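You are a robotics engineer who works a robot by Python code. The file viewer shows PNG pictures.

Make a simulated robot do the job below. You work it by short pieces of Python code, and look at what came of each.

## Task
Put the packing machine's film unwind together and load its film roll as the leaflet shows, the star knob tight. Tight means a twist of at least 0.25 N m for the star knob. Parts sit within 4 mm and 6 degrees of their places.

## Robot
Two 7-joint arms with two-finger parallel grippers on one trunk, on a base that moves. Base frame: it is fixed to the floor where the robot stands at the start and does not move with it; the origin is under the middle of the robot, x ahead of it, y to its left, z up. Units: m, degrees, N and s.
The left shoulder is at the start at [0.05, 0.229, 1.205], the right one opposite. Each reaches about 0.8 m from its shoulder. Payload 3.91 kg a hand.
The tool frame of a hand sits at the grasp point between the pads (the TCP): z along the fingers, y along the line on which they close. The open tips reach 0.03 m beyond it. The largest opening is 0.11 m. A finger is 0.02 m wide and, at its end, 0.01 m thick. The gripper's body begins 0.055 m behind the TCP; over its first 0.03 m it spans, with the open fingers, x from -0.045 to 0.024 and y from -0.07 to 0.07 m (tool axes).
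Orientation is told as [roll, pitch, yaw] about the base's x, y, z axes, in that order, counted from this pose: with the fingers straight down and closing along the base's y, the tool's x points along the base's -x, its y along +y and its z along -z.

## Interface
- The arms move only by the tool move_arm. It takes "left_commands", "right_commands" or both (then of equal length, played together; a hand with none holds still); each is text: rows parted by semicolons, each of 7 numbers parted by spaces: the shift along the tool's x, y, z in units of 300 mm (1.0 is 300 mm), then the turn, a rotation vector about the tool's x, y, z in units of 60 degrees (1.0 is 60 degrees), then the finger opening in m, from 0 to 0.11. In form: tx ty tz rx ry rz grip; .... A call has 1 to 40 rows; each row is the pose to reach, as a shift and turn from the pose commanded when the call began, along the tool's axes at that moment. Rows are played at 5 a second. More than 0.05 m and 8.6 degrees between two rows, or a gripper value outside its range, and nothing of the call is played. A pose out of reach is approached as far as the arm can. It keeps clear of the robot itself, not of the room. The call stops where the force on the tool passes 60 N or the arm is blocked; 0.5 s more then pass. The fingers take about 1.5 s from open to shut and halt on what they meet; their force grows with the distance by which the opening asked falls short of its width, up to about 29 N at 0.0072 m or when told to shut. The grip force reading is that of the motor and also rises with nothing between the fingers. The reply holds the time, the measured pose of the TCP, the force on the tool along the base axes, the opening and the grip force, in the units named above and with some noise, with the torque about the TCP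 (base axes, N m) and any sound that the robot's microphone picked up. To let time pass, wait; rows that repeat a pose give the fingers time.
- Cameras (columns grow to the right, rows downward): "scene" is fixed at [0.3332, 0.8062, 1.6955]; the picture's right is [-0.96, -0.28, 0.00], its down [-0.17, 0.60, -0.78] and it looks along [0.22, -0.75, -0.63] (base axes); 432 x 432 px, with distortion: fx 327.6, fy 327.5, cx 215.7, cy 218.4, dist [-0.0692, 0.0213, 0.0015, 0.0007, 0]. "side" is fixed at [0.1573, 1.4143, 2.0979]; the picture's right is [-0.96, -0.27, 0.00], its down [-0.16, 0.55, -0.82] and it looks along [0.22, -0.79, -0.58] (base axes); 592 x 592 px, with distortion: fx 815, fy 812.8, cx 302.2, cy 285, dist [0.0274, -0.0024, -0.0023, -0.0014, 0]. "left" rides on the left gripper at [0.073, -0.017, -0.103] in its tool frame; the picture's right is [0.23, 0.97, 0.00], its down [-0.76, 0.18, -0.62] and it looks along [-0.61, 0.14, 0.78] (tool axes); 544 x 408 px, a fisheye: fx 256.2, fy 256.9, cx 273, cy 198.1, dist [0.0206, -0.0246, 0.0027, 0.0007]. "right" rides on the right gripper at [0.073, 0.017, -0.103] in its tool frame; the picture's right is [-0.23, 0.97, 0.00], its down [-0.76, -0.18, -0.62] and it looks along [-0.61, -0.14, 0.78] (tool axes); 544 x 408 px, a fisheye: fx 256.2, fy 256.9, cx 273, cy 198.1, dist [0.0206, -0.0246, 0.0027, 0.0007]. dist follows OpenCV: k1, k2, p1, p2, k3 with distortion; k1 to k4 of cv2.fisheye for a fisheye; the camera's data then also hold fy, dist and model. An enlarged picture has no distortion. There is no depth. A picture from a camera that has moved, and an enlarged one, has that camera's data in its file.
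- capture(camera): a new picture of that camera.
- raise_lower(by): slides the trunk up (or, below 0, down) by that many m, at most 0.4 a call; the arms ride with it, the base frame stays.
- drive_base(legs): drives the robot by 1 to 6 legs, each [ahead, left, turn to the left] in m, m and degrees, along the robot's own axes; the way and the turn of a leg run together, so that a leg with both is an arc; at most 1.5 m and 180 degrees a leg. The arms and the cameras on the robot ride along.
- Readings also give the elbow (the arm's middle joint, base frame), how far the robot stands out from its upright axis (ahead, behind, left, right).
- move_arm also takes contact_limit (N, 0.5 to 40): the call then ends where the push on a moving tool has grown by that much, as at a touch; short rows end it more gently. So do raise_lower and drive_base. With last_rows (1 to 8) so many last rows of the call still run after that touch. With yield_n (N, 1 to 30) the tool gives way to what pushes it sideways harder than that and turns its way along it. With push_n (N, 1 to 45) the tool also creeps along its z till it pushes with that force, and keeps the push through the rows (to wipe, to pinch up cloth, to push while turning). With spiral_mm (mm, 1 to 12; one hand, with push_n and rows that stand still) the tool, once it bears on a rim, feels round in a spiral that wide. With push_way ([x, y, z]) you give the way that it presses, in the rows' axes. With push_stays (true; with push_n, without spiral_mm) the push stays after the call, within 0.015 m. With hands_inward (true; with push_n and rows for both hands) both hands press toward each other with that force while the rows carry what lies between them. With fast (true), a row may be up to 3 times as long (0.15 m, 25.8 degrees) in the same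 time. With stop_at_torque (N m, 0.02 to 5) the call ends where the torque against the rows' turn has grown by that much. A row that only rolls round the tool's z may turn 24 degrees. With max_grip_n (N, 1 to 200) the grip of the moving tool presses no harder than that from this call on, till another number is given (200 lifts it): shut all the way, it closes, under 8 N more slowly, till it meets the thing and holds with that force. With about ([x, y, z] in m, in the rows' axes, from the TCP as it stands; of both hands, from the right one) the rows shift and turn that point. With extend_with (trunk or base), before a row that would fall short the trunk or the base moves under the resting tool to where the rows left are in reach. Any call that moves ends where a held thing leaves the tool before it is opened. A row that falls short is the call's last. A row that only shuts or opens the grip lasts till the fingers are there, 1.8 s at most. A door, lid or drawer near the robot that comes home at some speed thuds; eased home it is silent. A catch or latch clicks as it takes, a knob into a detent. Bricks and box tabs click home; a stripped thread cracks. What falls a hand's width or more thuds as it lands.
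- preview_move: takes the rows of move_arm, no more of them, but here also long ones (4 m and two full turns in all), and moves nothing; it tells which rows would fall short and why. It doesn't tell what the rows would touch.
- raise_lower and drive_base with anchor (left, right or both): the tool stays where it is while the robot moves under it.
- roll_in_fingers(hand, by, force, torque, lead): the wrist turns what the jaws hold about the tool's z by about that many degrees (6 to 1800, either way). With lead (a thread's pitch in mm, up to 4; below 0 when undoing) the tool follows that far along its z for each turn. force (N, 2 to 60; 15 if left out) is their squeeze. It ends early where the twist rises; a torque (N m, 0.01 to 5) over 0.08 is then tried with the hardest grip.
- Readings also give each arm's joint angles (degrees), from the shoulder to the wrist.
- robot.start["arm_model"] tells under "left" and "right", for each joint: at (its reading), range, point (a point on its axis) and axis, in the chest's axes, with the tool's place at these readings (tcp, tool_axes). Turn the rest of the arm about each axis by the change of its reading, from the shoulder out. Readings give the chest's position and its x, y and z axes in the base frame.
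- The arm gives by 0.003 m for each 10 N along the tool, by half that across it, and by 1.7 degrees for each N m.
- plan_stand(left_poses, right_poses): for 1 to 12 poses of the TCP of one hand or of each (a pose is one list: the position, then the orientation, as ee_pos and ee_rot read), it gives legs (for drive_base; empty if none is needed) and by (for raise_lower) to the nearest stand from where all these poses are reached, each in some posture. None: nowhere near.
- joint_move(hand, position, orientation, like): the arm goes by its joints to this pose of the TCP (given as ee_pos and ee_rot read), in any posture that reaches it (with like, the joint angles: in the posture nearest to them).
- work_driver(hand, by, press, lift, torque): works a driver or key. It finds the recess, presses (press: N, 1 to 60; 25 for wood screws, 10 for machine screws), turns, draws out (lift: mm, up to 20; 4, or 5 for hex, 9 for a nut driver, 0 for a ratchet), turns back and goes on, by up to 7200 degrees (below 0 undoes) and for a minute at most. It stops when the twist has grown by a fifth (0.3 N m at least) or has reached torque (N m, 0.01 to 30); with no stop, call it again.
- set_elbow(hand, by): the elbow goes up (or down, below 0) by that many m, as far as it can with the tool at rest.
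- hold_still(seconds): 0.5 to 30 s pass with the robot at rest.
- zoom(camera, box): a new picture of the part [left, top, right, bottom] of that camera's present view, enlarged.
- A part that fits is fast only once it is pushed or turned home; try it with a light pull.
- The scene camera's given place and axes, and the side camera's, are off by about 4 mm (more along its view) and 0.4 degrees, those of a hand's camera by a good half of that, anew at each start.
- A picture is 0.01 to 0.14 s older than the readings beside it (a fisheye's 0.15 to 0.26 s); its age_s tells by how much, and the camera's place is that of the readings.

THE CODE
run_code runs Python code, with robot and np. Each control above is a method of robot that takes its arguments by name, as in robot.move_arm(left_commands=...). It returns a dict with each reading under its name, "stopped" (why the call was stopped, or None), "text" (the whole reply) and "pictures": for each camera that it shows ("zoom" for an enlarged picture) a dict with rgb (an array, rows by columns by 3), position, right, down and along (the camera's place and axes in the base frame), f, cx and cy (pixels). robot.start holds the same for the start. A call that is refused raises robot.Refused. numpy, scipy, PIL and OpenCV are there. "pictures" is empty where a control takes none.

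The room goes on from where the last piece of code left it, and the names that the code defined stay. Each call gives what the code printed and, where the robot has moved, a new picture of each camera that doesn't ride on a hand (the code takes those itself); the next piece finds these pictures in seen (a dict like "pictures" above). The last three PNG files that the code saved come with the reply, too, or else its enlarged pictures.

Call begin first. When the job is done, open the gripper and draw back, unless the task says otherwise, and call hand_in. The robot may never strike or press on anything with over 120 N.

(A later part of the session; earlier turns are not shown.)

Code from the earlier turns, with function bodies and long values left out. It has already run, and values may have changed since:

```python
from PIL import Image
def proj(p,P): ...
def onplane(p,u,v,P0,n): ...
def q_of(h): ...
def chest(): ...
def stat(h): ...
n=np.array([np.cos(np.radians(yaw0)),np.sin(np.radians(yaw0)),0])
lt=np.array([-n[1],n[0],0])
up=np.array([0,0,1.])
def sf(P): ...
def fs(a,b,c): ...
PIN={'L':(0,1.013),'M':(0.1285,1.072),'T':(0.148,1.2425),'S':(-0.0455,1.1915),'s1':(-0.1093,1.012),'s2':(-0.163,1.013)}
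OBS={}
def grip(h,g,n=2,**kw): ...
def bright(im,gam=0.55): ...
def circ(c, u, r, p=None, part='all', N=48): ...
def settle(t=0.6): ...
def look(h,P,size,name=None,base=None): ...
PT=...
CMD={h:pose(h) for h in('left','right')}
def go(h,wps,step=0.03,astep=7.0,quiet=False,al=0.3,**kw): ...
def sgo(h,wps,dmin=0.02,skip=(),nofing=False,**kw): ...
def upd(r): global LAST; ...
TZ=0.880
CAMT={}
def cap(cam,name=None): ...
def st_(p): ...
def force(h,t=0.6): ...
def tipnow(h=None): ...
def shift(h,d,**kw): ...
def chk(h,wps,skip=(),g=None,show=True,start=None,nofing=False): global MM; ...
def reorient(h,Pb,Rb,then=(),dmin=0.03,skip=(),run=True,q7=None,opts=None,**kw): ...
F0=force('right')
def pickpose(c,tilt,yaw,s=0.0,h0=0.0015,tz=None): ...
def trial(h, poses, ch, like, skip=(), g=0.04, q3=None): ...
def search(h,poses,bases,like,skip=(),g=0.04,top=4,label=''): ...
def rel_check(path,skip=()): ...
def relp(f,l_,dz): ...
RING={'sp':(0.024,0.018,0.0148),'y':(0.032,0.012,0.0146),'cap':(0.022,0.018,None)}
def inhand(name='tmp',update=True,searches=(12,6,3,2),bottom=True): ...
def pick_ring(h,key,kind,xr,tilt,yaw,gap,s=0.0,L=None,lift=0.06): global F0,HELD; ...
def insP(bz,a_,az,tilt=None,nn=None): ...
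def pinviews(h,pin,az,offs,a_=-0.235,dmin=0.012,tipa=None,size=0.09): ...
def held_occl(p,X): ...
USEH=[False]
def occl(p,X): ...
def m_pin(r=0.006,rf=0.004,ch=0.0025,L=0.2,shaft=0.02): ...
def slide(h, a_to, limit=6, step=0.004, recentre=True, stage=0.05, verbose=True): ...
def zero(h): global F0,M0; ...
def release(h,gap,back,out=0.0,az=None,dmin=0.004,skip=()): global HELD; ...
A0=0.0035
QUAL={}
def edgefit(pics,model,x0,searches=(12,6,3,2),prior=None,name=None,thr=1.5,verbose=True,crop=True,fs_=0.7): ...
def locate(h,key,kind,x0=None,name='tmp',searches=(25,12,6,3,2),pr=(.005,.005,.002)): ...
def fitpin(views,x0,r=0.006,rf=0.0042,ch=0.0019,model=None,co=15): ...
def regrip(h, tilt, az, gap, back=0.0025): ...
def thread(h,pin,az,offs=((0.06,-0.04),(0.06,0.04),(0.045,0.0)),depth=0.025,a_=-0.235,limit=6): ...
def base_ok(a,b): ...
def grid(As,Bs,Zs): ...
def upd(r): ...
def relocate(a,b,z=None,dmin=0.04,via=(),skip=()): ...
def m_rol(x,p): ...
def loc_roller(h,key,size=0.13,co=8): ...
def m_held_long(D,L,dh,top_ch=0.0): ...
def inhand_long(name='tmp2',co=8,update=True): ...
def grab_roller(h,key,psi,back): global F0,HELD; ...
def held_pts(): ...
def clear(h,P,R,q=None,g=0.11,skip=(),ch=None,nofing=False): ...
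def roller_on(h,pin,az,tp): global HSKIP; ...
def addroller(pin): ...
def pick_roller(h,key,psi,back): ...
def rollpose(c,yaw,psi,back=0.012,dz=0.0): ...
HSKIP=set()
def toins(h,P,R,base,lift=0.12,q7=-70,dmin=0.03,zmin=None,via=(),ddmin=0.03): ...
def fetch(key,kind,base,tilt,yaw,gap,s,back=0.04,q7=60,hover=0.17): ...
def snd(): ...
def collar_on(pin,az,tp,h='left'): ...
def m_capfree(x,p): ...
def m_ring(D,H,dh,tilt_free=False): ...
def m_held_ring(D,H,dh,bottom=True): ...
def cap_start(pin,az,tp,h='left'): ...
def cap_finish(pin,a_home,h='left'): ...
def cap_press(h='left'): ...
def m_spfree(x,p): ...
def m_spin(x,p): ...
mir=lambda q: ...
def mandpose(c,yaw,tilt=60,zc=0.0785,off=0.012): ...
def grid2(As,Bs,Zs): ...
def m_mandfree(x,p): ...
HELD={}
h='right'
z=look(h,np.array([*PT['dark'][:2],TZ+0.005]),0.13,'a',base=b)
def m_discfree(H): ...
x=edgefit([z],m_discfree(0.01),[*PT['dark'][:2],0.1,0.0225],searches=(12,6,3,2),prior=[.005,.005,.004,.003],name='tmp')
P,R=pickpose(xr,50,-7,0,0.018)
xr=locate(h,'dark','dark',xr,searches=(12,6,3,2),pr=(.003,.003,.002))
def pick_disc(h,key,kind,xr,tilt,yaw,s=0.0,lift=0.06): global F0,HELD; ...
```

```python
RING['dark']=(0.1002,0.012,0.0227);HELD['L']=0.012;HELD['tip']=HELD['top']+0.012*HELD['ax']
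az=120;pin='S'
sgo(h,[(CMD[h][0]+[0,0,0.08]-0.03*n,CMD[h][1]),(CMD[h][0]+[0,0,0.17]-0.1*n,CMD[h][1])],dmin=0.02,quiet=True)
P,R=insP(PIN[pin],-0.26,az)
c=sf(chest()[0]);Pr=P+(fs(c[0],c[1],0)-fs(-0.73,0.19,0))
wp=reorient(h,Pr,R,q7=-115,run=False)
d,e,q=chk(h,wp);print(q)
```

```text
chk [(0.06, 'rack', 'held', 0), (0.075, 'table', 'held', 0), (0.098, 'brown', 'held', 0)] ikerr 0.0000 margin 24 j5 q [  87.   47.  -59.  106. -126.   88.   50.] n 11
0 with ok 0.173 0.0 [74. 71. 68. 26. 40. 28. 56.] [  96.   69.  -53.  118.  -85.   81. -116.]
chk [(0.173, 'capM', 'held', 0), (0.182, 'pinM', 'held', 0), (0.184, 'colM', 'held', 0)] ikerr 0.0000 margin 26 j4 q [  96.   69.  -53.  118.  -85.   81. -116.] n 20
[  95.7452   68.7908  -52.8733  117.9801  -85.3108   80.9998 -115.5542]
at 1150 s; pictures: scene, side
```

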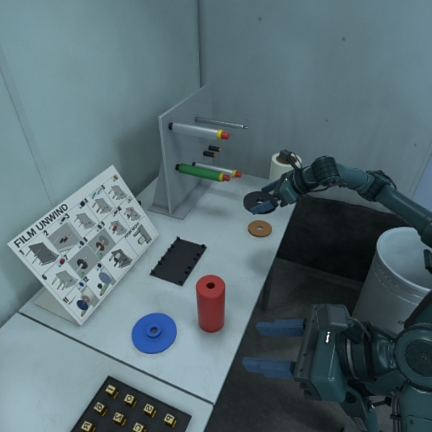

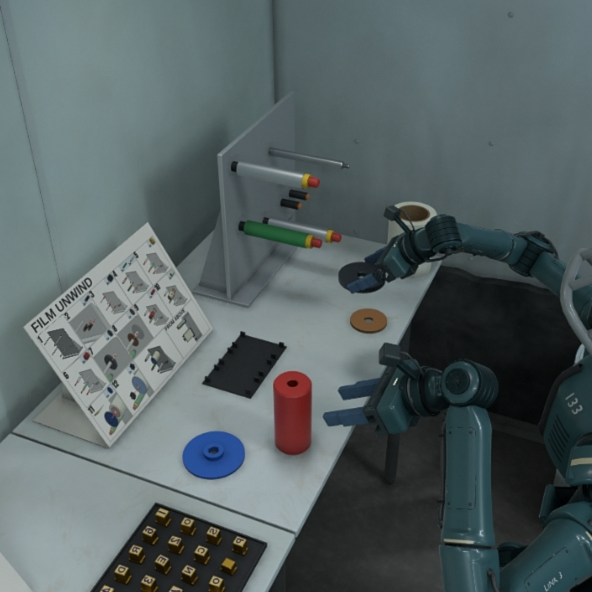

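```python
go(h,wp,astep=6);inhand('tmp2')
q=q_of(h)
ps=[insP(PIN['S'],-0.25,az),insP(PIN['S'],0.002,az)]
for q3 in [q[2],-80]:
    search(h,ps,grid([-0.76,-0.72,-0.68],[0.16,0.19],[1.12,1.19,1.25]),[*q[:2],q3,*q[3:]],skip=('pinS','plate'),g=0.1,top=4,label='q3 %d'%q3)
```

```text
right pos [0.2763, 0.0187, 1.2002] rot [37.1, -33.8, -30.0] F [0.7, -0.5, -7.7] M [-0.04, 0.15, -0.01] gap 0.0995 gf 29.4 q [95.8, 69.2, -53.1, 118.2, -85.1, 80.7, -115.7] elb [-0.0221, -0.2129, 1.1461] chz 1.1236
fit n,medres [(79, 81, 0.27)]
in hand: top [-0.0025 -0.0003  0.0233] moved mm [ 0.2 -0.1  0.7] tilt -0.8
q3 -53 (-0.72, 0.16, 1.12) ((0.072, 'film', 'upper'), 'm 25 j4 q6 74', array([  97.,   63.,  -53.,  119.,  -88.,   83., -110.]), array([ 100.,   29.,  -61.,   53.,  -97.,   74., -146.]))
q3 -53 (-0.72, 0.19, 1.12) ((0.07, 'film', 'upper'), 'm 22 j7 q6 74', array([  97.,   68.,  -53.,  117.,  -85.,   81., -116.]), array([ 100.,   31.,  -62.,   51.,  -95.,   74., -150.]))
q3 -53 (-0.68, 0.19, 1.12) ((0.062, 'film', 'upper'), 'm 20 j4 q6 75', array([ 100.,   73.,  -53.,  124.,  -81.,   82., -113.]), array([  99.,   40.,  -63.,   67.,  -94.,   75., -142.]))
q3 -53 (-0.72, 0.19, 1.19) ((0.104, 'film', 'fore'), 'm 19 j4 q6 68', array([  84.,   74.,  -53.,  125.,  -91.,   71., -115.]), array([  91.,   36.,  -60.,   61.,  -98.,   68., -147.]))
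q3 -80 (-0.72, 0.16, 1.12) ((0.102, 'film', 'upper'), 'm 25 j4 q6 65', array([ 119.,   67.,  -80.,  119.,  -82.,   72., -111.]), array([ 109.,   32.,  -82.,   53.,  -81.,   65., -146.]))
q3 -80 (-0.72, 0.19, 1.12) ((0.1, 'film', 'upper'), 'm 21 j7 q6 66', array([ 119.,   71.,  -80.,  117.,  -80.,   73., -117.]), array([ 109.,   34.,  -82.,   51.,  -79.,   66., -151.]))
q3 -80 (-0.68, 0.19, 1.12) ((0.094, 'film', 'upper'), 'm 20 j4 q6 65', array([ 123.,   76.,  -80.,  124.,  -77.,   75., -114.]), array([ 111.,   42.,  -85.,   67.,  -79.,   65., -142.]))
q3 -80 (-0.72, 0.19, 1.19) ((0.118, 'film', 'finger'), 'm 19 j4 q6 59', array([ 108.,   77.,  -80.,  125.,  -87.,   65., -116.]), array([ 101.,   39.,  -82.,   61.,  -83.,   59., -147.]))
at 1157 s; pictures: scene, side, tmp2.png
```

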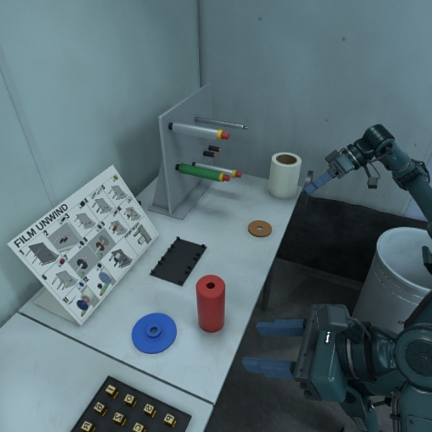

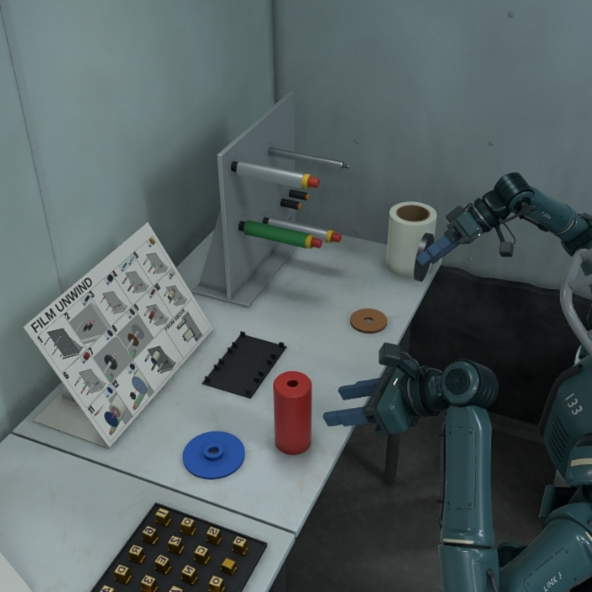

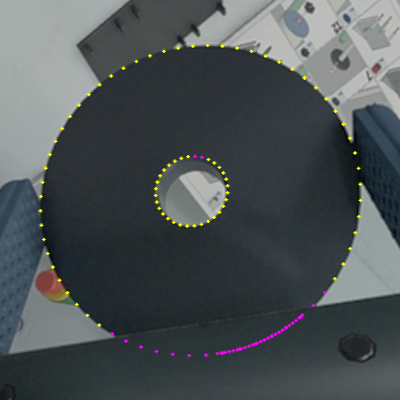

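```python
relocate(-0.725,0.175,1.15,via=[(-0.80,0.25)])
PV=pinviews(h,'S',az,((0.092,0.03),(0.092,-0.03)),a_=-0.225,tipa=-0.2,size=0.06)
tp=fitpin(PV,fs(-0.209,*PIN['S']),model=m_spin);print(PIN['S'])
```

```text
drive check (0.048, 'pinS', 'held', 'right')
base [-0.724   0.1711  1.148 ] -6.92
chk [(0.03, 'pinS', 'held', 1), (0.144, 'film', 'held', 0), (0.171, 'capT', 'held', 0)] ikerr 0.0000 margin 29 j6 q [  99.   67.  -52.  103.  -82.   86. -128.] n 4
chk [(0.037, 'pinS', 'held', 0), (0.156, 'film', 'upper', 2), (0.158, 'colT', 'held', 2)] ikerr 0.0000 margin 25 j6 q [ 105.   58.  -53.  102.  -85.   90. -119.] n 3
  view [-0.2072 -0.0468  1.1894] frac 0.99 res 0.48
  view [-0.2075 -0.0481  1.1878] frac 0.99 res 0.31
tip [-0.2097 -0.0483  1.19  ] spread mm [[0.3, 1.0], [-0.1, -0.5]]
(-0.046, 1.1893)
at 1166 s; pictures: scene, side, tmp.png
```

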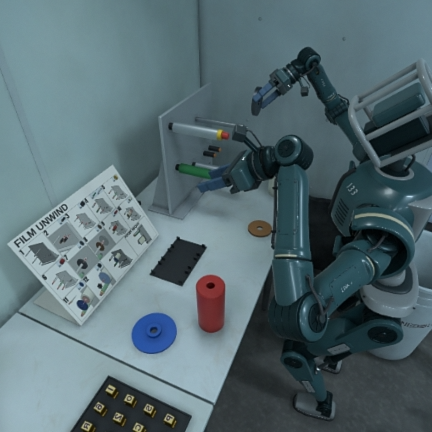

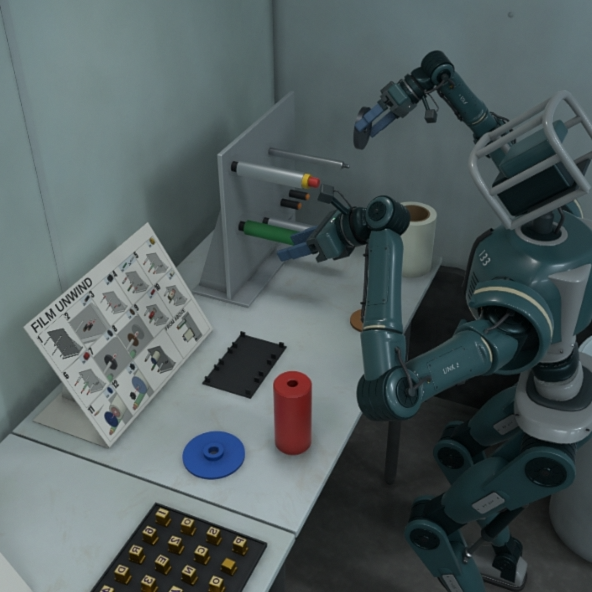

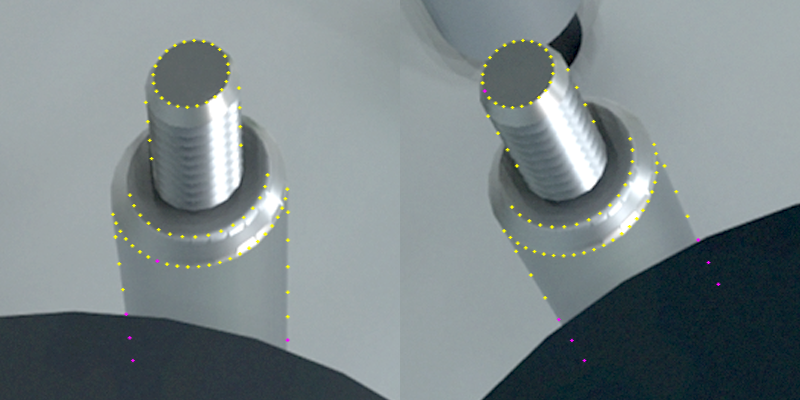

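```python
def over_stud(tp,az,a_to=-0.1975):
    inhand('tmp2')
    sgo(h,[insP(tp[1:],tp[0]-0.022,az),insP(tp[1:],tp[0]-0.006,az)],dmin=0.003,step=0.012,al=0,quiet=True)
    zero(h);st=slide(h,a_to,step=0.002,limit=4);settle()
    return stud_check()
def stud_check(name='tmp'):
    z=look(h,fs(*tp),0.04)
    xs=edgefit([st_(z)],lambda x,p:[circ(np.array(x[:3]),n,0.0039,N=32)],fs(*tp),searches=(12,4,2),prior=[.002]*3,name=name,thr=1.0);q1=dict(QUAL)
    s_=sf(onplane(z,*proj(z,xs)[0],fs(tp[0],0,0),n))
    c0=z['tcp']+z['R']@HELD['top'];dh=RING[HELD['kind']][2]
    xh=edgefit([st_(z)],lambda x,p:[circ(np.array(x[:3]),n,dh/2,N=48)],c0,searches=(8,4,2),prior=[.001]*3,name='tmp2',thr=1.0)
    h_=sf(onplane(z,*proj(z,xh)[0],c0,n))
    print('stud',s_,'bore',h_,'stud-bore mm',((s_-h_)*1000).round(1),q1,QUAL);return (s_-h_)[1:]
d=over_stud(tp,az)
```

```text
fit n,medres [(79, 81, 0.16)]
in hand: top [-0.0025 -0.0003  0.0233] moved mm [ 0.  -0.1 -0. ] tilt -0.8
chk [(0.01, 'pinS', 'finger', 5), (0.125, 'colL', 'held', 5), (0.126, 'capL', 'held', 5)] ikerr 0.0000 margin 26 j4 q [  92.   64.  -55.  115.  -91.   78. -116.] n 6
a -0.1975 (meas -0.1990) b,z -0.0483 1.1900 F [-0.1 -0.  -0. ] M [0.   0.06 0.  ]
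fit n,medres [(32, 32, 0.26)]
fit n,medres [(48, 48, 0.16)]
stud [-0.2097 -0.0473  1.1902] bore [-0.2095 -0.0485  1.1906] stud-bore mm [-0.2  1.2 -0.4] {'frac': np.float64(1.0), 'res': 0.26086420839665325} {'frac': np.float64(1.0), 'res': 0.16123809510866174}
at 1175 s; pictures: scene, side, tmp.png, tmp2.png
```

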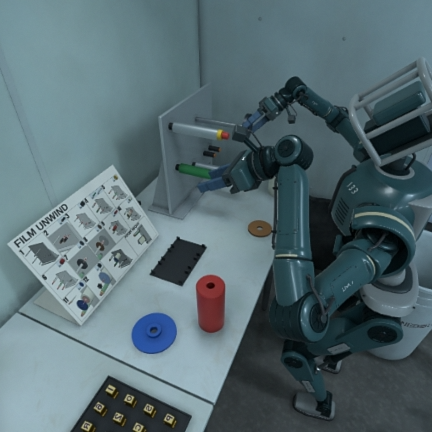

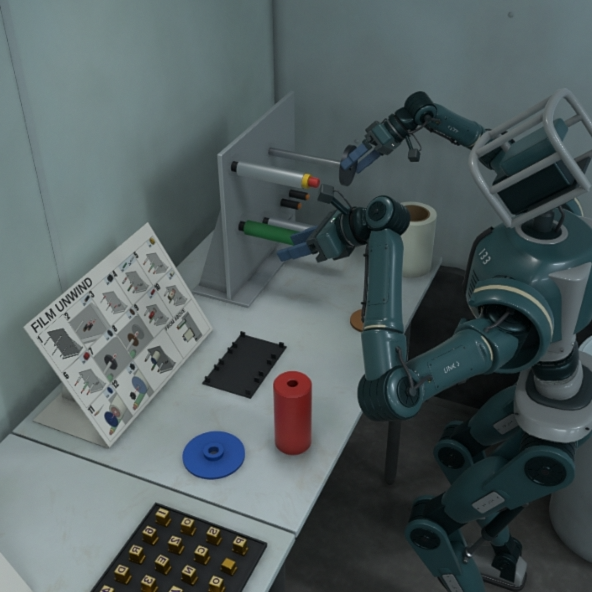

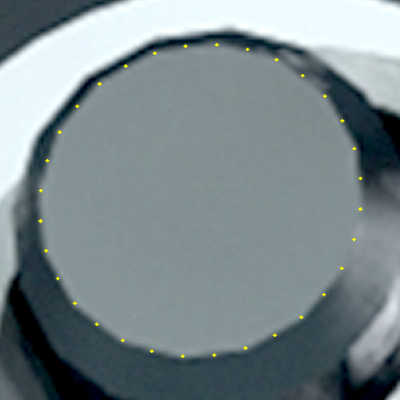

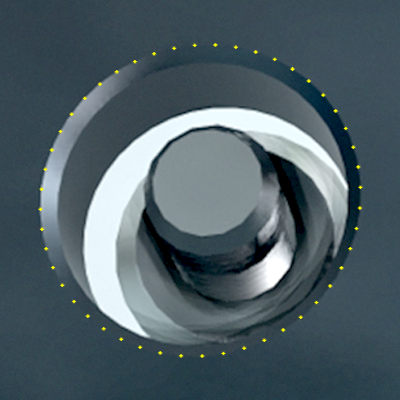

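```python
shift(h,d[0]*lt+d[1]*up,step=0.002)
P,R=CMD[h];chk(h,(P+0.2*n,R),skip=('plate',));print(HSKIP)
st=slide(h,-0.17,step=0.002,stage=0.014,limit=6)
if not st: st=slide(h,-0.03,step=0.004,stage=0.035,limit=6)
stat(h)
```

```text
chk [(-0.01, 'pinS', 'finger', 0), (0.085, 'film', 'upper', 8), (0.118, 'rolL', 'held', 0)] ikerr 0.0000 margin 25 j7 q [  96.   32.  -61.   56.  -98.   71. -147.] n 10
set()
STOPPED: stopped in row 7 (right hand): the force on the tool changed by as much as was asked; the commanded pose now lies on the row's line, as far along as the tool go
a -0.1876 (meas -0.1879) b,z -0.0471 1.1896 F [ 0.1  0.6 -1.1] M [-0.03  0.07  0.03]
right pos [0.5256, -0.3293, 1.2033] rot [36.6, -33.8, -30.1] F [-0.2, 1.4, -9.4] M [-0.04, 0.26, -0.02] gap 0.0995 gf 28.9 q [90.8, 60.2, -55.7, 109.8, -94.2, 77.4, -118.0] elb [0.2113, -0.5504, 1.1653] chz 1.1519
at 1179 s; pictures: scene, side
```

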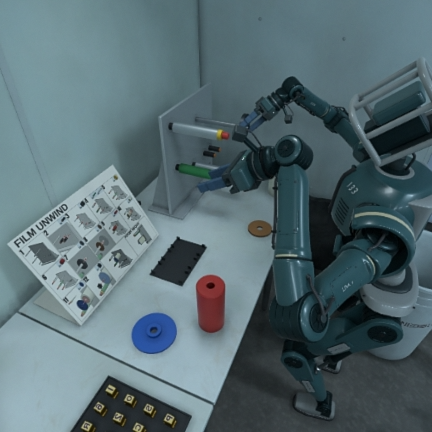

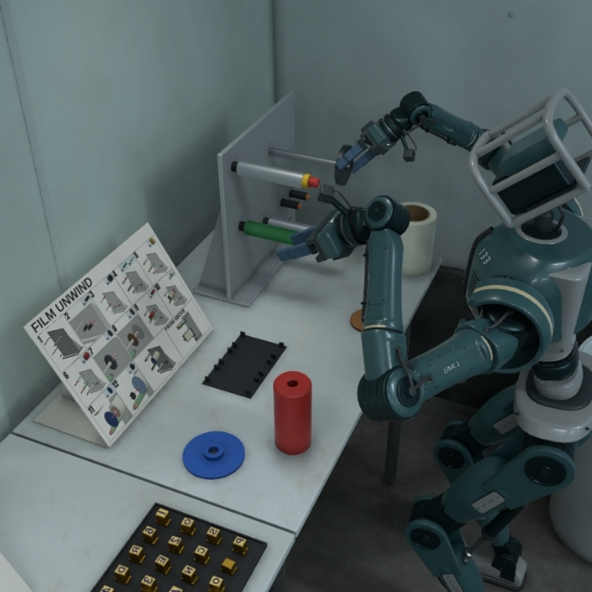

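```python
x=inhand('tmp',update=False);z=look(h,fs(*tp)+0.015*n,0.04,'a')
z=robot.zoom(camera='side',box=[310,125,390,205])['pictures']['zoom'];Image.fromarray(bright(z['rgb'],0.7)).save('b.png');print((force(h)-F0).round(1))
```

```text
fit n,medres [(80, 81, 0.17)]
in hand: top [-0.0026 -0.0003  0.0231] moved mm [-0.1  0.1 -0.1] tilt -0.2
[-0.6  0.8 -2.5]
at 1180 s; pictures: scene, side, tmp.png, a.png, b.png
```

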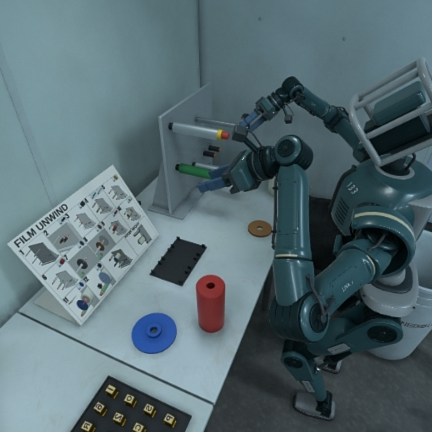

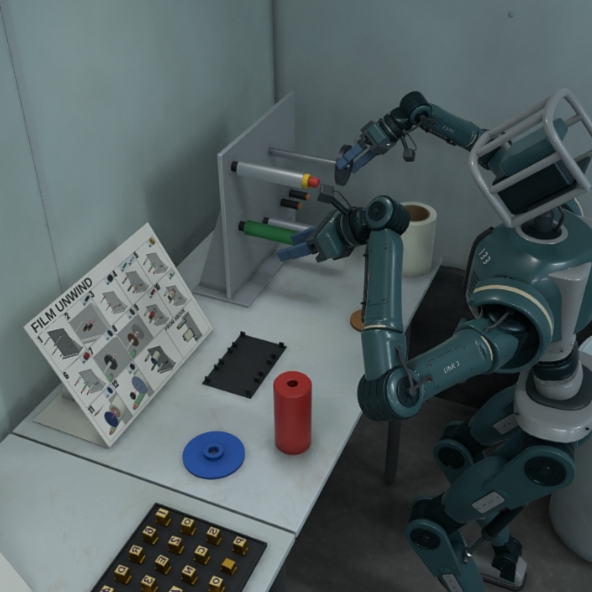

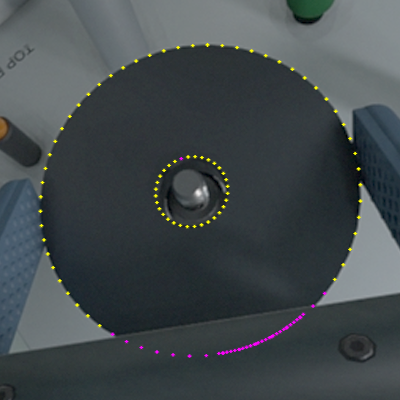

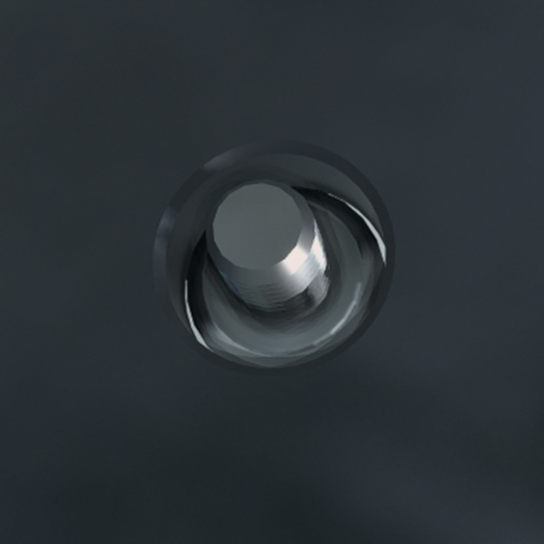

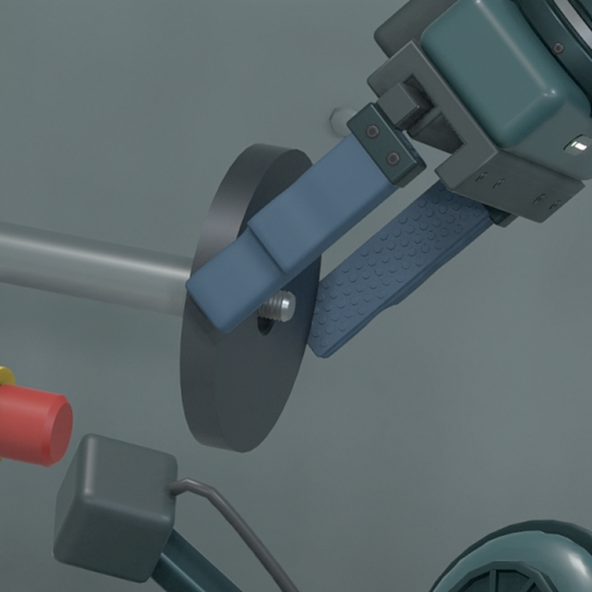

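```python
shift(h,0.0002*lt-0.0005*up,step=0.002);settle();print((force(h)-F0).round(1))
st=slide(h,-0.17,step=0.0015,stage=0.009,limit=8)
if not st: st=slide(h,-0.03,step=0.004,stage=0.035,limit=8)
stat(h)
```

```text
[-0.2 -1.2 -0.3]
a -0.1786 (meas -0.1781) b,z -0.0468 1.1889 F [-0.4 -0.  -2.9] M [-0.06  0.06  0.04]
a -0.1700 (meas -0.1697) b,z -0.0468 1.1885 F [ 0.   0.2 -0. ] M [-0.04  0.03  0.  ]
a -0.1350 (meas -0.1356) b,z -0.0468 1.1885 F [0.3 0.1 0.2] M [-0.01 -0.01  0.02]
a -0.1000 (meas -0.0991) b,z -0.0468 1.1885 F [-0.2  1.3 -1.9] M [-0.03  0.07  0.04]
a -0.0650 (meas -0.0641) b,z -0.0466 1.1882 F [-1.3  2.9 -2.5] M [-0.01  0.09  0.06]
a -0.0300 (meas -0.0293) b,z -0.0462 1.1878 F [-0.3  1.3 -1.7] M [-0.01  0.04  0.05]
right pos [0.6828, -0.3503, 1.2041] rot [36.8, -33.9, -30.1] F [-0.1, 1.4, -8.7] M [-0.02, 0.2, 0.02] gap 0.0995 gf 29.1 q [93.5, 38.1, -59.6, 68.5, -98.8, 72.8, -139.9] elb [0.3041, -0.4803, 1.1774] chz 1.1519
at 1199 s; pictures: scene, side
```

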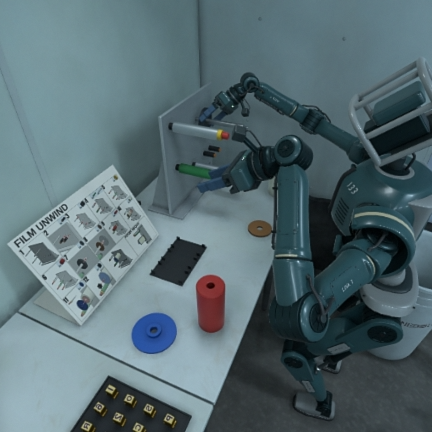

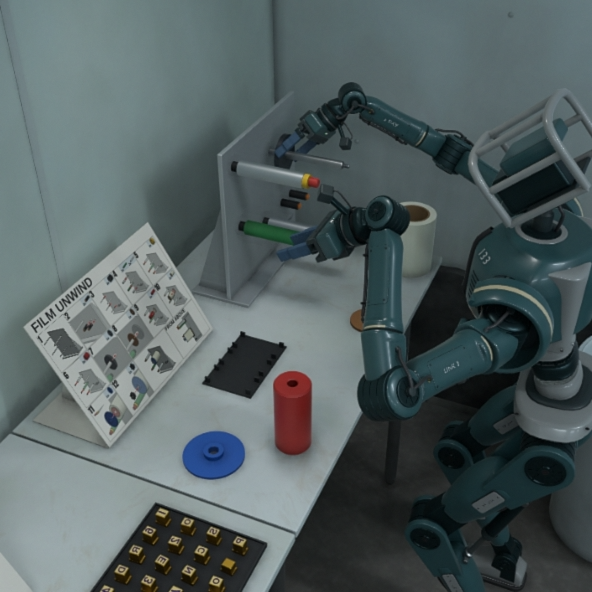

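```python
st=slide(h,0.012,step=0.002,stage=0.025,limit=8)
def press(h,fmax=12,nmax=8):
    for i in range(nmax):
        shift(h,0.001*n,step=0.001);settle();m,c=tipnow(h);f=force(h)-F0
        print('cmd %.4f meas %.4f'%(c[0],m[0]),f.round(1))
        if f[0]<-fmax: break
a0=tipnow(h)[1][0];press(h,11)
z=robot.zoom(camera='side',box=[250,100,350,200])['pictures']['zoom'];Image.fromarray(bright(z['rgb'],0.7)).save('b.png')
```

```text
a -0.0050 (meas -0.0045) b,z -0.0460 1.1876 F [0.1 0.2 0.1] M [-0.    0.01  0.03]
STOPPED: stopped in row 9 (right hand): the force on the tool changed by as much as was asked; the commanded pose now lies on the row's line, as far along as the tool go
a 0.0053 (meas 0.0053) b,z -0.0460 1.1876 F [-2.4 -0.5 -0.1] M [-0.04  0.11  0.04]
cmd 0.0063 meas 0.0053 [-4.7  1.3 -1.8]
cmd 0.0073 meas 0.0053 [-9.1  0.4 -1.3]
cmd 0.0083 meas 0.0053 [-12.3   0.8  -1.9]
at 1210 s; pictures: scene, side, b.png
```

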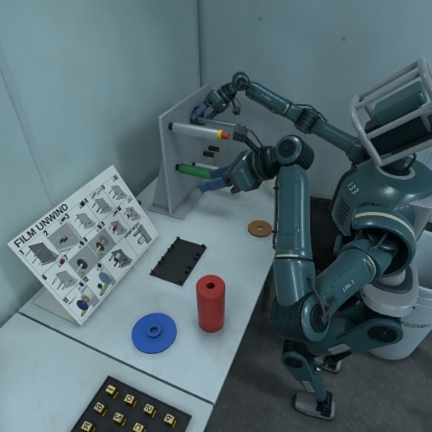

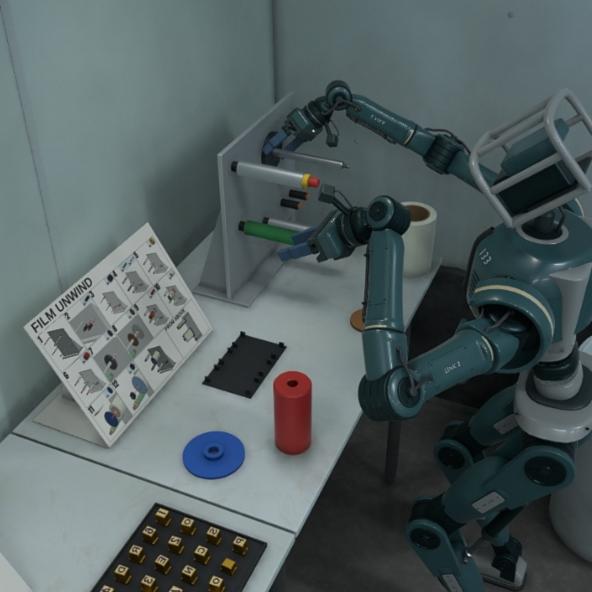

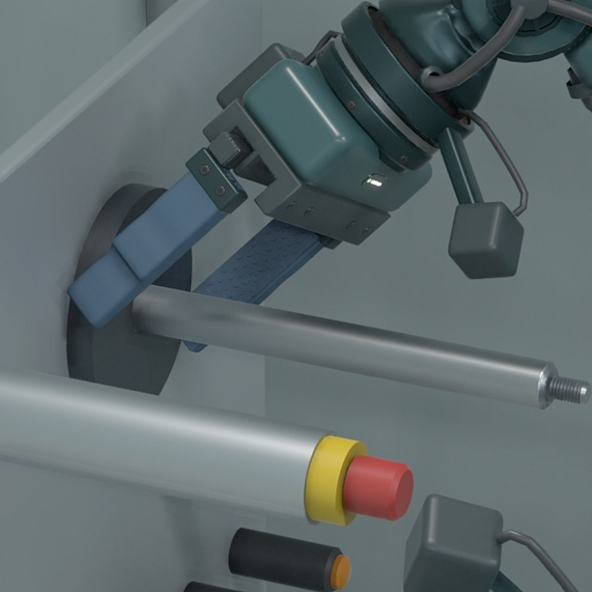

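```python
shift(h,(a0-0.0003-tipnow(h)[1][0])*n,step=0.002)
SPZ=np.array([-0.046,1.1876]);SPT=np.array([-0.0468,1.1885])
grip(h,0.105,2);grip(h,0.11,2);HELD={}
P,R=CMD[h];o=np.cos(np.radians(az))*lt+np.sin(np.radians(az))*up
sgo(h,[(P-0.025*n,R),(P-0.08*n+0.02*o,R),(P-0.26*n+0.02*o,R)],dmin=0.004,step=0.02,skip=('plate',))
OBS['discs']=('cyl',fs(A0-0.012,*PIN['S']),fs(A0,*PIN['S']),0.05)
z=robot.zoom(camera='side',box=[250,100,350,200])['pictures']['zoom'];Image.fromarray(bright(z['rgb'],0.7)).save('b.png')
```

```text
chk [(0.021, 'pinS', 'cam', 0), (0.083, 'film', 'upper', 0), (0.118, 'rolT', 'finger', 0)] ikerr 0.0000 margin 24 j4 q [  92.   68.  -51.  120.  -87.   80. -114.] n 14
right pos [0.4595, -0.3312, 1.2184] rot [37.0, -34.0, -30.2] F [0.2, 0.2, 0.0] M [0.03, -0.02, -0.02] gap 0.1098 gf 0.1 q [91.3, 68.1, -49.8, 120.2, -87.9, 80.9, -113.7] elb [0.168, -0.571, 1.1669] chz 1.1519
at 1216 s; pictures: scene, side, b.png
```

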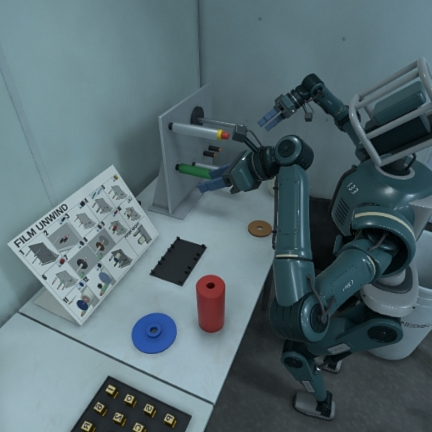

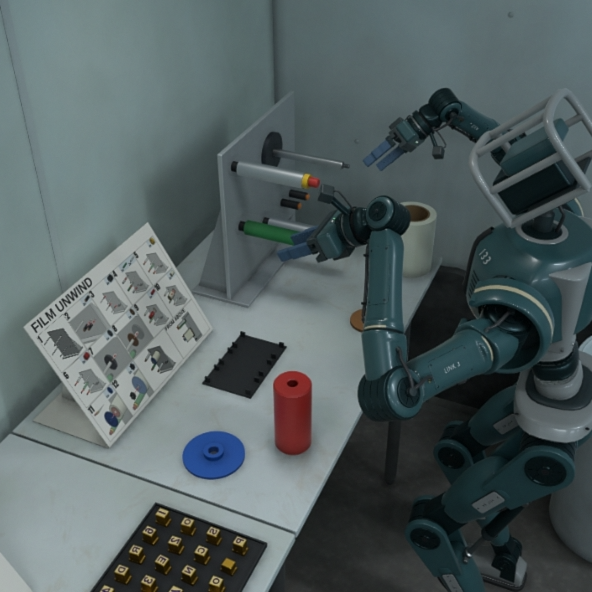

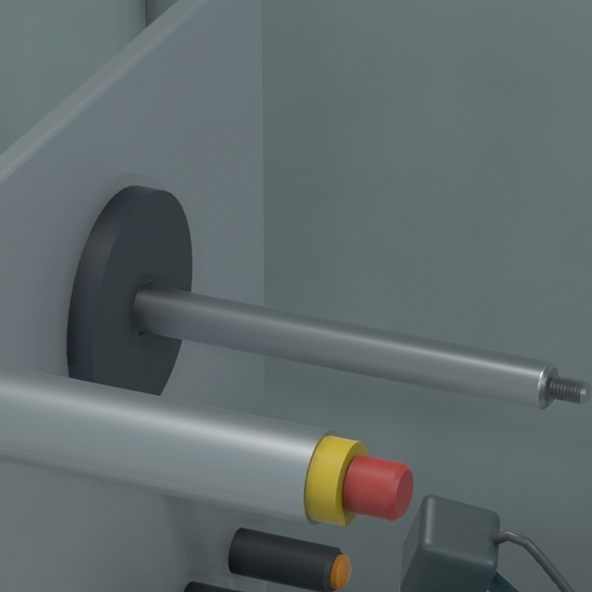

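```python
relocate(-0.96,0.42,1.13,via=[(-0.80,0.25)])
P,R=pickpose(PT['brown'],50,-7,0.0)
reorient(h,P+[0,0,0.2],R,q7=45)
sgo(h,(P+[0,0,0.07],R),dmin=0.02,step=0.02,al=0)
settle();b=cap(h);z=look(h,np.array([*PT['brown'][:2],TZ+0.005]),0.12,'a',base=b)
x=edgefit([z],m_discfree(0.008),[*PT['brown'][:2],0.09,0.0225],searches=(12,6,3,2),prior=[.005,.005,.004,.003],name='tmp');print(x,QUAL)
z=robot.zoom(camera='side',box=[340,292,398,350])['pictures']['zoom'];Image.fromarray(bright(z['rgb'],0.7)).save('b.png')
```

```text
drive check (0.067, 'pinS', 'finger', 'right')
base [-0.9605  0.4202  1.1322] -7.0
0 with ok 0.128 0.0 [80. 74. 74. 24. 36. 35. 66.] [  75.   51.  -51.  100. -128.   79.   39.]
right pos [0.4147, -0.1222, 1.1071] rot [-0.3, 49.7, 172.5] F [-0.4, 0.2, 0.5] M [0.0, -0.03, 0.03] gap 0.1098 gf 0.0 q [77.3, 50.9, -53.6, 98.6, -127.4, 79.0, 39.4] elb [0.0452, -0.249, 1.0937] chz 1.128
chk [(0.066, 'brown', 'finger', 6), (0.073, 'table', 'finger', 6), (0.126, 'capM', 'finger', 0)] ikerr 0.0000 margin 25 j5 q [  62.   55.  -58.  102. -139.   64.   47.] n 7
right pos [0.4164, -0.1226, 0.9798] rot [0.1, 49.7, 172.9] F [0.3, 0.3, 0.6] M [-0.01, -0.01, 0.02] gap 0.1098 gf 0.1 q [61.7, 53.5, -57.4, 101.4, -138.8, 64.9, 46.0] elb [0.0195, -0.2562, 1.0419] chz 1.128
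fit n,medres [(80, 80, 0.35)]
[ 0.4288 -0.1281  0.0894  0.0206] {'frac': np.float64(1.0), 'res': 0.3497040585905411}
at 1228 s; pictures: scene, side, a.png, tmp.png, b.png
```

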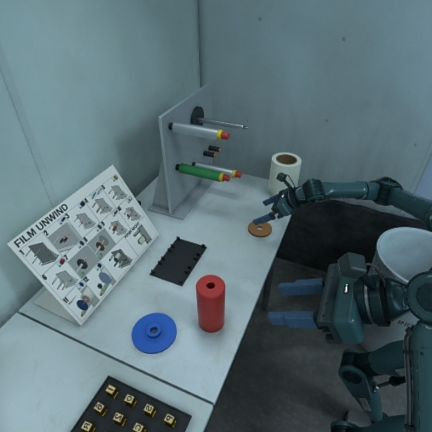

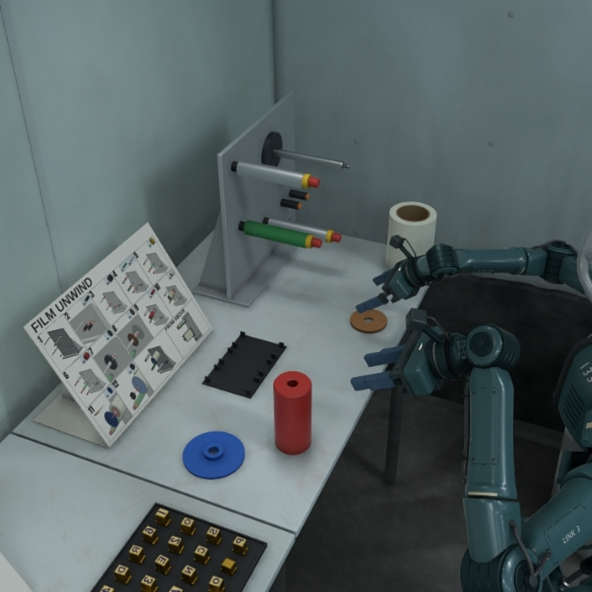

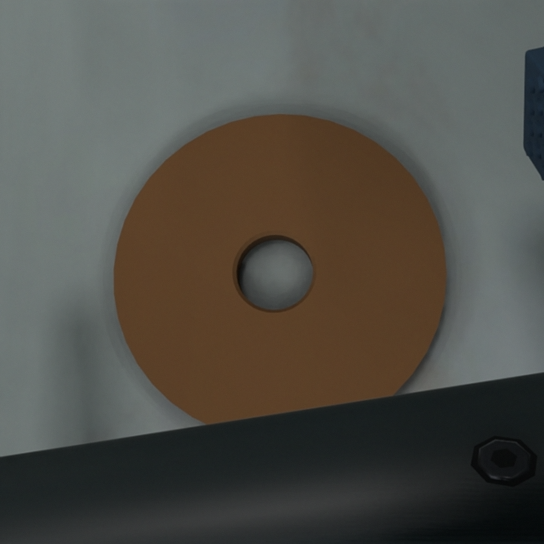

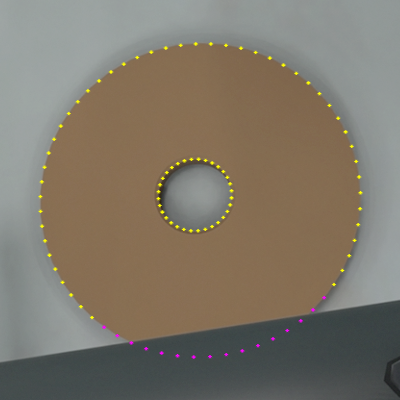

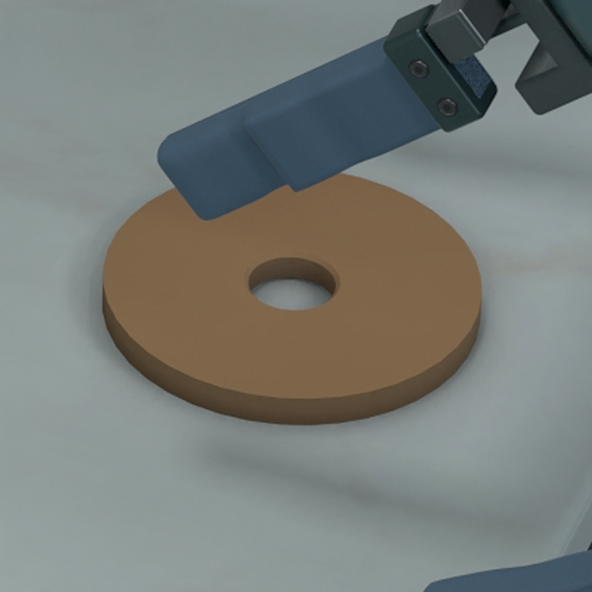

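```python
RING['brown']=(0.09,0.008,0.0208)
xr=np.array([0.4288,-0.1281,TZ])
P,R=pickpose(xr,50,-7,0,0.018);sgo(h,(P,R),dmin=0.002,skip=('brown',),step=0.01,al=0,quiet=True)
xr=locate(h,'brown','brown',xr,searches=(12,6,3,2),pr=(.003,.003,.002));print(xr,QUAL)
pick_disc(h,'brown','brown',xr,50,-7);print(HELD)
```

```text
chk [(0.019, 'table', 'finger', 2), (0.145, 'capL', 'finger', 0), (0.145, 'film', 'finger', 2)] ikerr 0.0000 margin 20 j5 q [  56.   54.  -59.  101. -144.   58.   49.] n 3
fit n,medres [(88, 88, 0.24)]
[ 0.4306 -0.1274  0.8796] {'frac': np.float64(1.0), 'res': 0.24440150050106252}
STOPPED: stopped in row 12 (right hand): the force on the tool changed by as much as was asked; the commanded pose now lies on the row's line, as far along as the tool g
corner height at touch 0.0004 True
F [ 1.2 -0.2  2.5]
right pos [0.4147, -0.126, 0.9082] rot [-0.1, 49.8, 172.9] F [0.7, -0.5, 2.7] M [-0.02, 0.06, -0.01] gap 0.0861 gf 29.0 q [54.2, 53.2, -60.2, 98.5, -146.2, 56.1, 49.9] elb [0.0095, -0.2522, 1.0217] chz 1.1312
fit n,medres [(78, 78, 0.18)]
in hand: top [-0.0054 -0.0001  0.0262] moved mm [-0.4 -0.1  0.4] tilt 0.9
right pos [0.415, -0.1265, 0.9685] rot [0.1, 49.9, 173.0] F [0.0, 1.0, -0.5] M [0.01, 0.03, -0.01] gap 0.0861 gf 28.8 q [59.7, 54.1, -57.5, 101.3, -140.0, 63.0, 46.5] elb [0.0152, -0.2554, 1.0434] chz 1.1312
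F [ 0.2 -0.  -0.7]
fit n,medres [(78, 78, 0.17)]
in hand: top [-0.0055 -0.0002  0.0263] moved mm [-0.1 -0.   0.1] tilt 1.1
{'h': 'right', 'kind': 'brown', 'ax': array([-0.766 , -0.    ,  0.6428]), 'top': array([-0.0055, -0.0002,  0.0263]), 'L': 0.008, 'tip': array([-0.0117, -0.0002,  0.0315])}
at 1243 s; pictures: scene, side, tmp.png, tmp2.png
```

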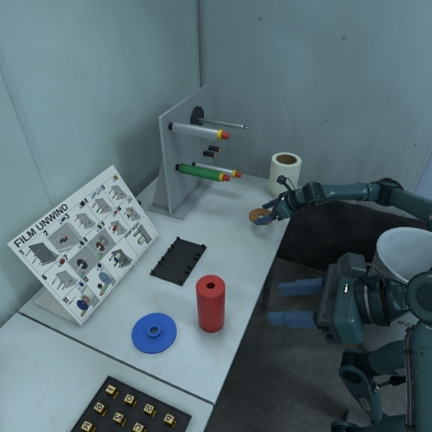

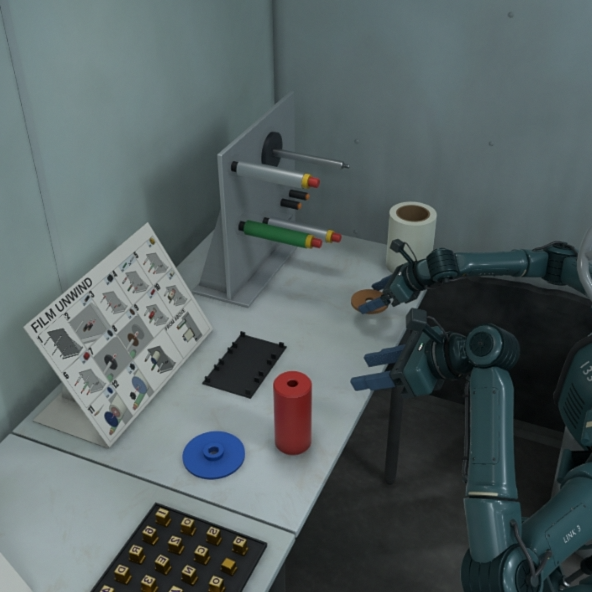

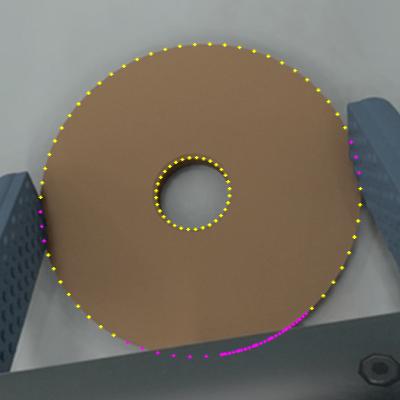

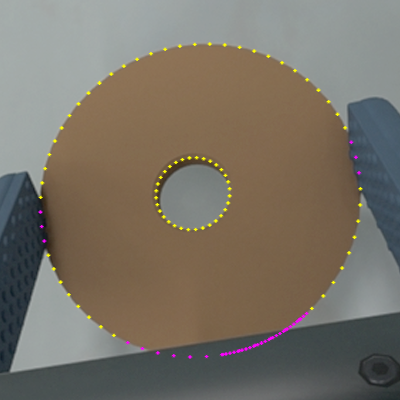

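```python
sgo(h,[(CMD[h][0]+[0,0,0.17]-0.03*n,CMD[h][1])],dmin=0.02,quiet=True)
P,R=insP(PIN['S'],-0.26,az)
c=sf(chest()[0]);Pr=P+(fs(c[0],c[1],0)-fs(-0.725,0.175,0))
reorient(h,Pr,R,q7=-115)
relocate(-0.725,0.175,1.15,via=[(-0.80,0.25)])
PV=pinviews(h,'S',az,((0.086,0.03),(0.086,-0.03)),a_=-0.225,tipa=-0.2,size=0.06)
tp=fitpin(PV,fs(-0.209,*PIN['S']),model=m_spin);print(PIN['S'])
assert np.hypot(*(tp[1:]-PIN['S']))<0.004
d=over_stud(tp,az,-0.199)
```

```text
chk [(0.078, 'table', 'held', 0), (0.104, 'capM', 'held', 4), (0.112, 'pinM', 'held', 4)] ikerr 0.0000 margin 26 j5 q [  79.   54.  -50.  104. -124.   84.   40.] n 9
0 with ok 0.127 0.0 [80. 78. 76. 23. 41. 32. 60.] [  90.   66.  -47.  121.  -88.   83. -112.]
right pos [0.2532, -0.047, 1.2036] rot [36.8, -34.0, -29.8] F [-0.9, 0.1, -1.1] M [0.01, 0.02, 0.02] gap 0.0861 gf 28.9 q [89.1, 66.5, -46.4, 121.0, -88.5, 82.9, -112.6] elb [-0.0287, -0.2858, 1.1492] chz 1.1364
drive check (0.052, 'pinS', 'held', 'right')
base [-0.7264  0.1748  1.1477] -6.74
chk [(0.03, 'pinS', 'held', 2), (0.143, 'film', 'held', 0), (0.161, 'capT', 'held', 0)] ikerr 0.0000 margin 27 j6 q [  93.   66.  -45.  104.  -85.   88. -128.] n 5
chk [(0.037, 'pinS', 'held', 0), (0.144, 'film', 'upper', 2), (0.159, 'colT', 'held', 2)] ikerr 0.0000 margin 22 j6 q [ 100.   56.  -47.  103.  -88.   93. -119.] n 3
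  view [-0.2075 -0.0468  1.1915] frac 0.98 res 0.51
  view [-0.2079 -0.0465  1.1912] frac 0.99 res 0.39
tip [-0.208  -0.0467  1.1915] spread mm [[-0.4, 0.4], [0.2, -0.2]]
(-0.046, 1.1893)
fit n,medres [(73, 77, 0.25)]
in hand: top [-0.0057 -0.0001  0.0264] moved mm [-0.1  0.   0.1] tilt 1.3
chk [(0.009, 'pinS', 'finger', 5), (0.13, 'colL', 'held', 5), (0.131, 'rolL', 'held', 5)] ikerr 0.0000 margin 24 j6 q [  87.   62.  -49.  114.  -93.   81. -117.] n 6
a -0.1990 (meas -0.1987) b,z -0.0467 1.1915 F [-0.2  0.2  0.2] M [ 0.01  0.03 -0.02]
fit n,medres [(32, 32, 0.28)]
fit n,medres [(48, 48, 0.14)]
stud [-0.208  -0.0464  1.1918] bore [-0.207  -0.0466  1.1916] stud-bore mm [-1.   0.2  0.2] {'frac': np.float64(1.0), 'res': 0.2839644697755247} {'frac': np.float64(1.0), 'res': 0.13504320485090365}
at 1266 s; pictures: scene, side, tmp.png, tmp2.png
```

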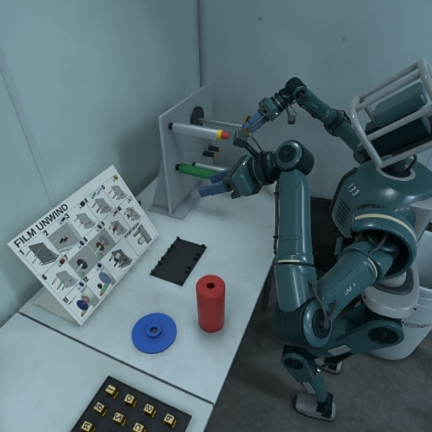

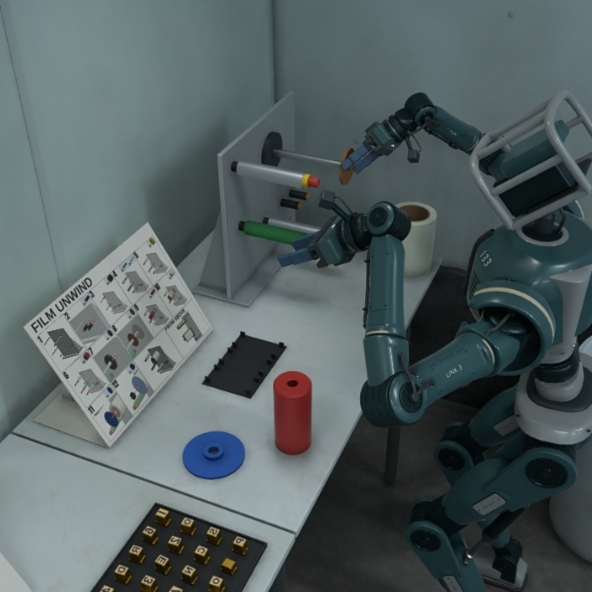

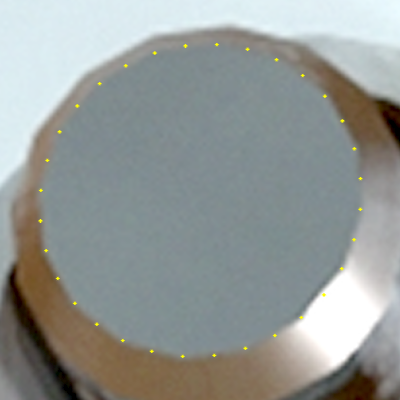

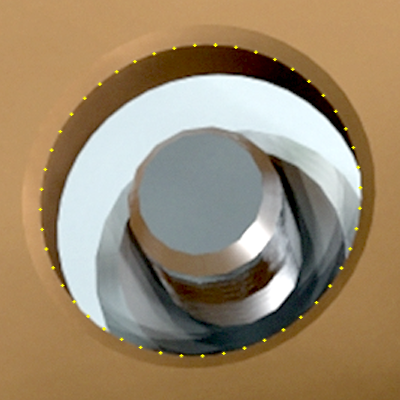

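```python
shift(h,0.0003*lt-0.0005*up,step=0.002)
st=slide(h,-0.172,step=0.0015,stage=0.009,limit=7)
if not st: st=slide(h,-0.03,step=0.004,stage=0.03,limit=7)
if not st: st=slide(h,0.0,step=0.002,stage=0.015,limit=7)
stat(h)
```

```text
a -0.1900 (meas -0.1884) b,z -0.0464 1.1910 F [-0.1 -0.1  0.1] M [ 0.02 -0.03 -0.02]
a -0.1810 (meas -0.1817) b,z -0.0464 1.1910 F [-0.8  0.2  3.4] M [ 0.02 -0.13 -0.02]
a -0.1720 (meas -0.1706) b,z -0.0463 1.1915 F [-0.3 -0.3  0.6] M [-0.05 -0.02 -0.02]
a -0.1420 (meas -0.1417) b,z -0.0463 1.1915 F [-0.4 -0.9 -0.2] M [-0.05 -0.01 -0.02]
a -0.1120 (meas -0.1123) b,z -0.0463 1.1915 F [0.3 0.  0.5] M [ 0.   -0.01 -0.02]
a -0.0820 (meas -0.0815) b,z -0.0463 1.1915 F [ 0.1 -0.2  0.8] M [ 0.03 -0.02 -0.02]
a -0.0520 (meas -0.0520) b,z -0.0463 1.1915 F [ 0.1 -0.3  0.2] M [ 0.    0.01 -0.04]
a -0.0300 (meas -0.0290) b,z -0.0463 1.1915 F [-0.2 -1.   0.5] M [-0.04 -0.05 -0.02]
a -0.0150 (meas -0.0145) b,z -0.0463 1.1915 F [-0.1 -1.7  0.2] M [-0.05  0.   -0.08]
STOPPED: stopped in row 7 (right hand): the force on the tool changed by as much as was asked; the commanded pose now lies on the row's line, as far along as the tool go
a -0.0078 (meas -0.0078) b,z -0.0466 1.1915 F [-2.8 -1.3  0.6] M [-0.    0.06  0.02]
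right pos [0.7037, -0.3528, 1.2027] rot [36.8, -33.7, -30.0] F [-2.8, -1.2, -0.6] M [0.04, 0.1, 0.0] gap 0.0861 gf 29.1 q [93.2, 32.9, -55.5, 58.6, -101.4, 74.1, -145.9] elb [0.3212, -0.4545, 1.175] chz 1.149
at 1292 s; pictures: scene, side
```

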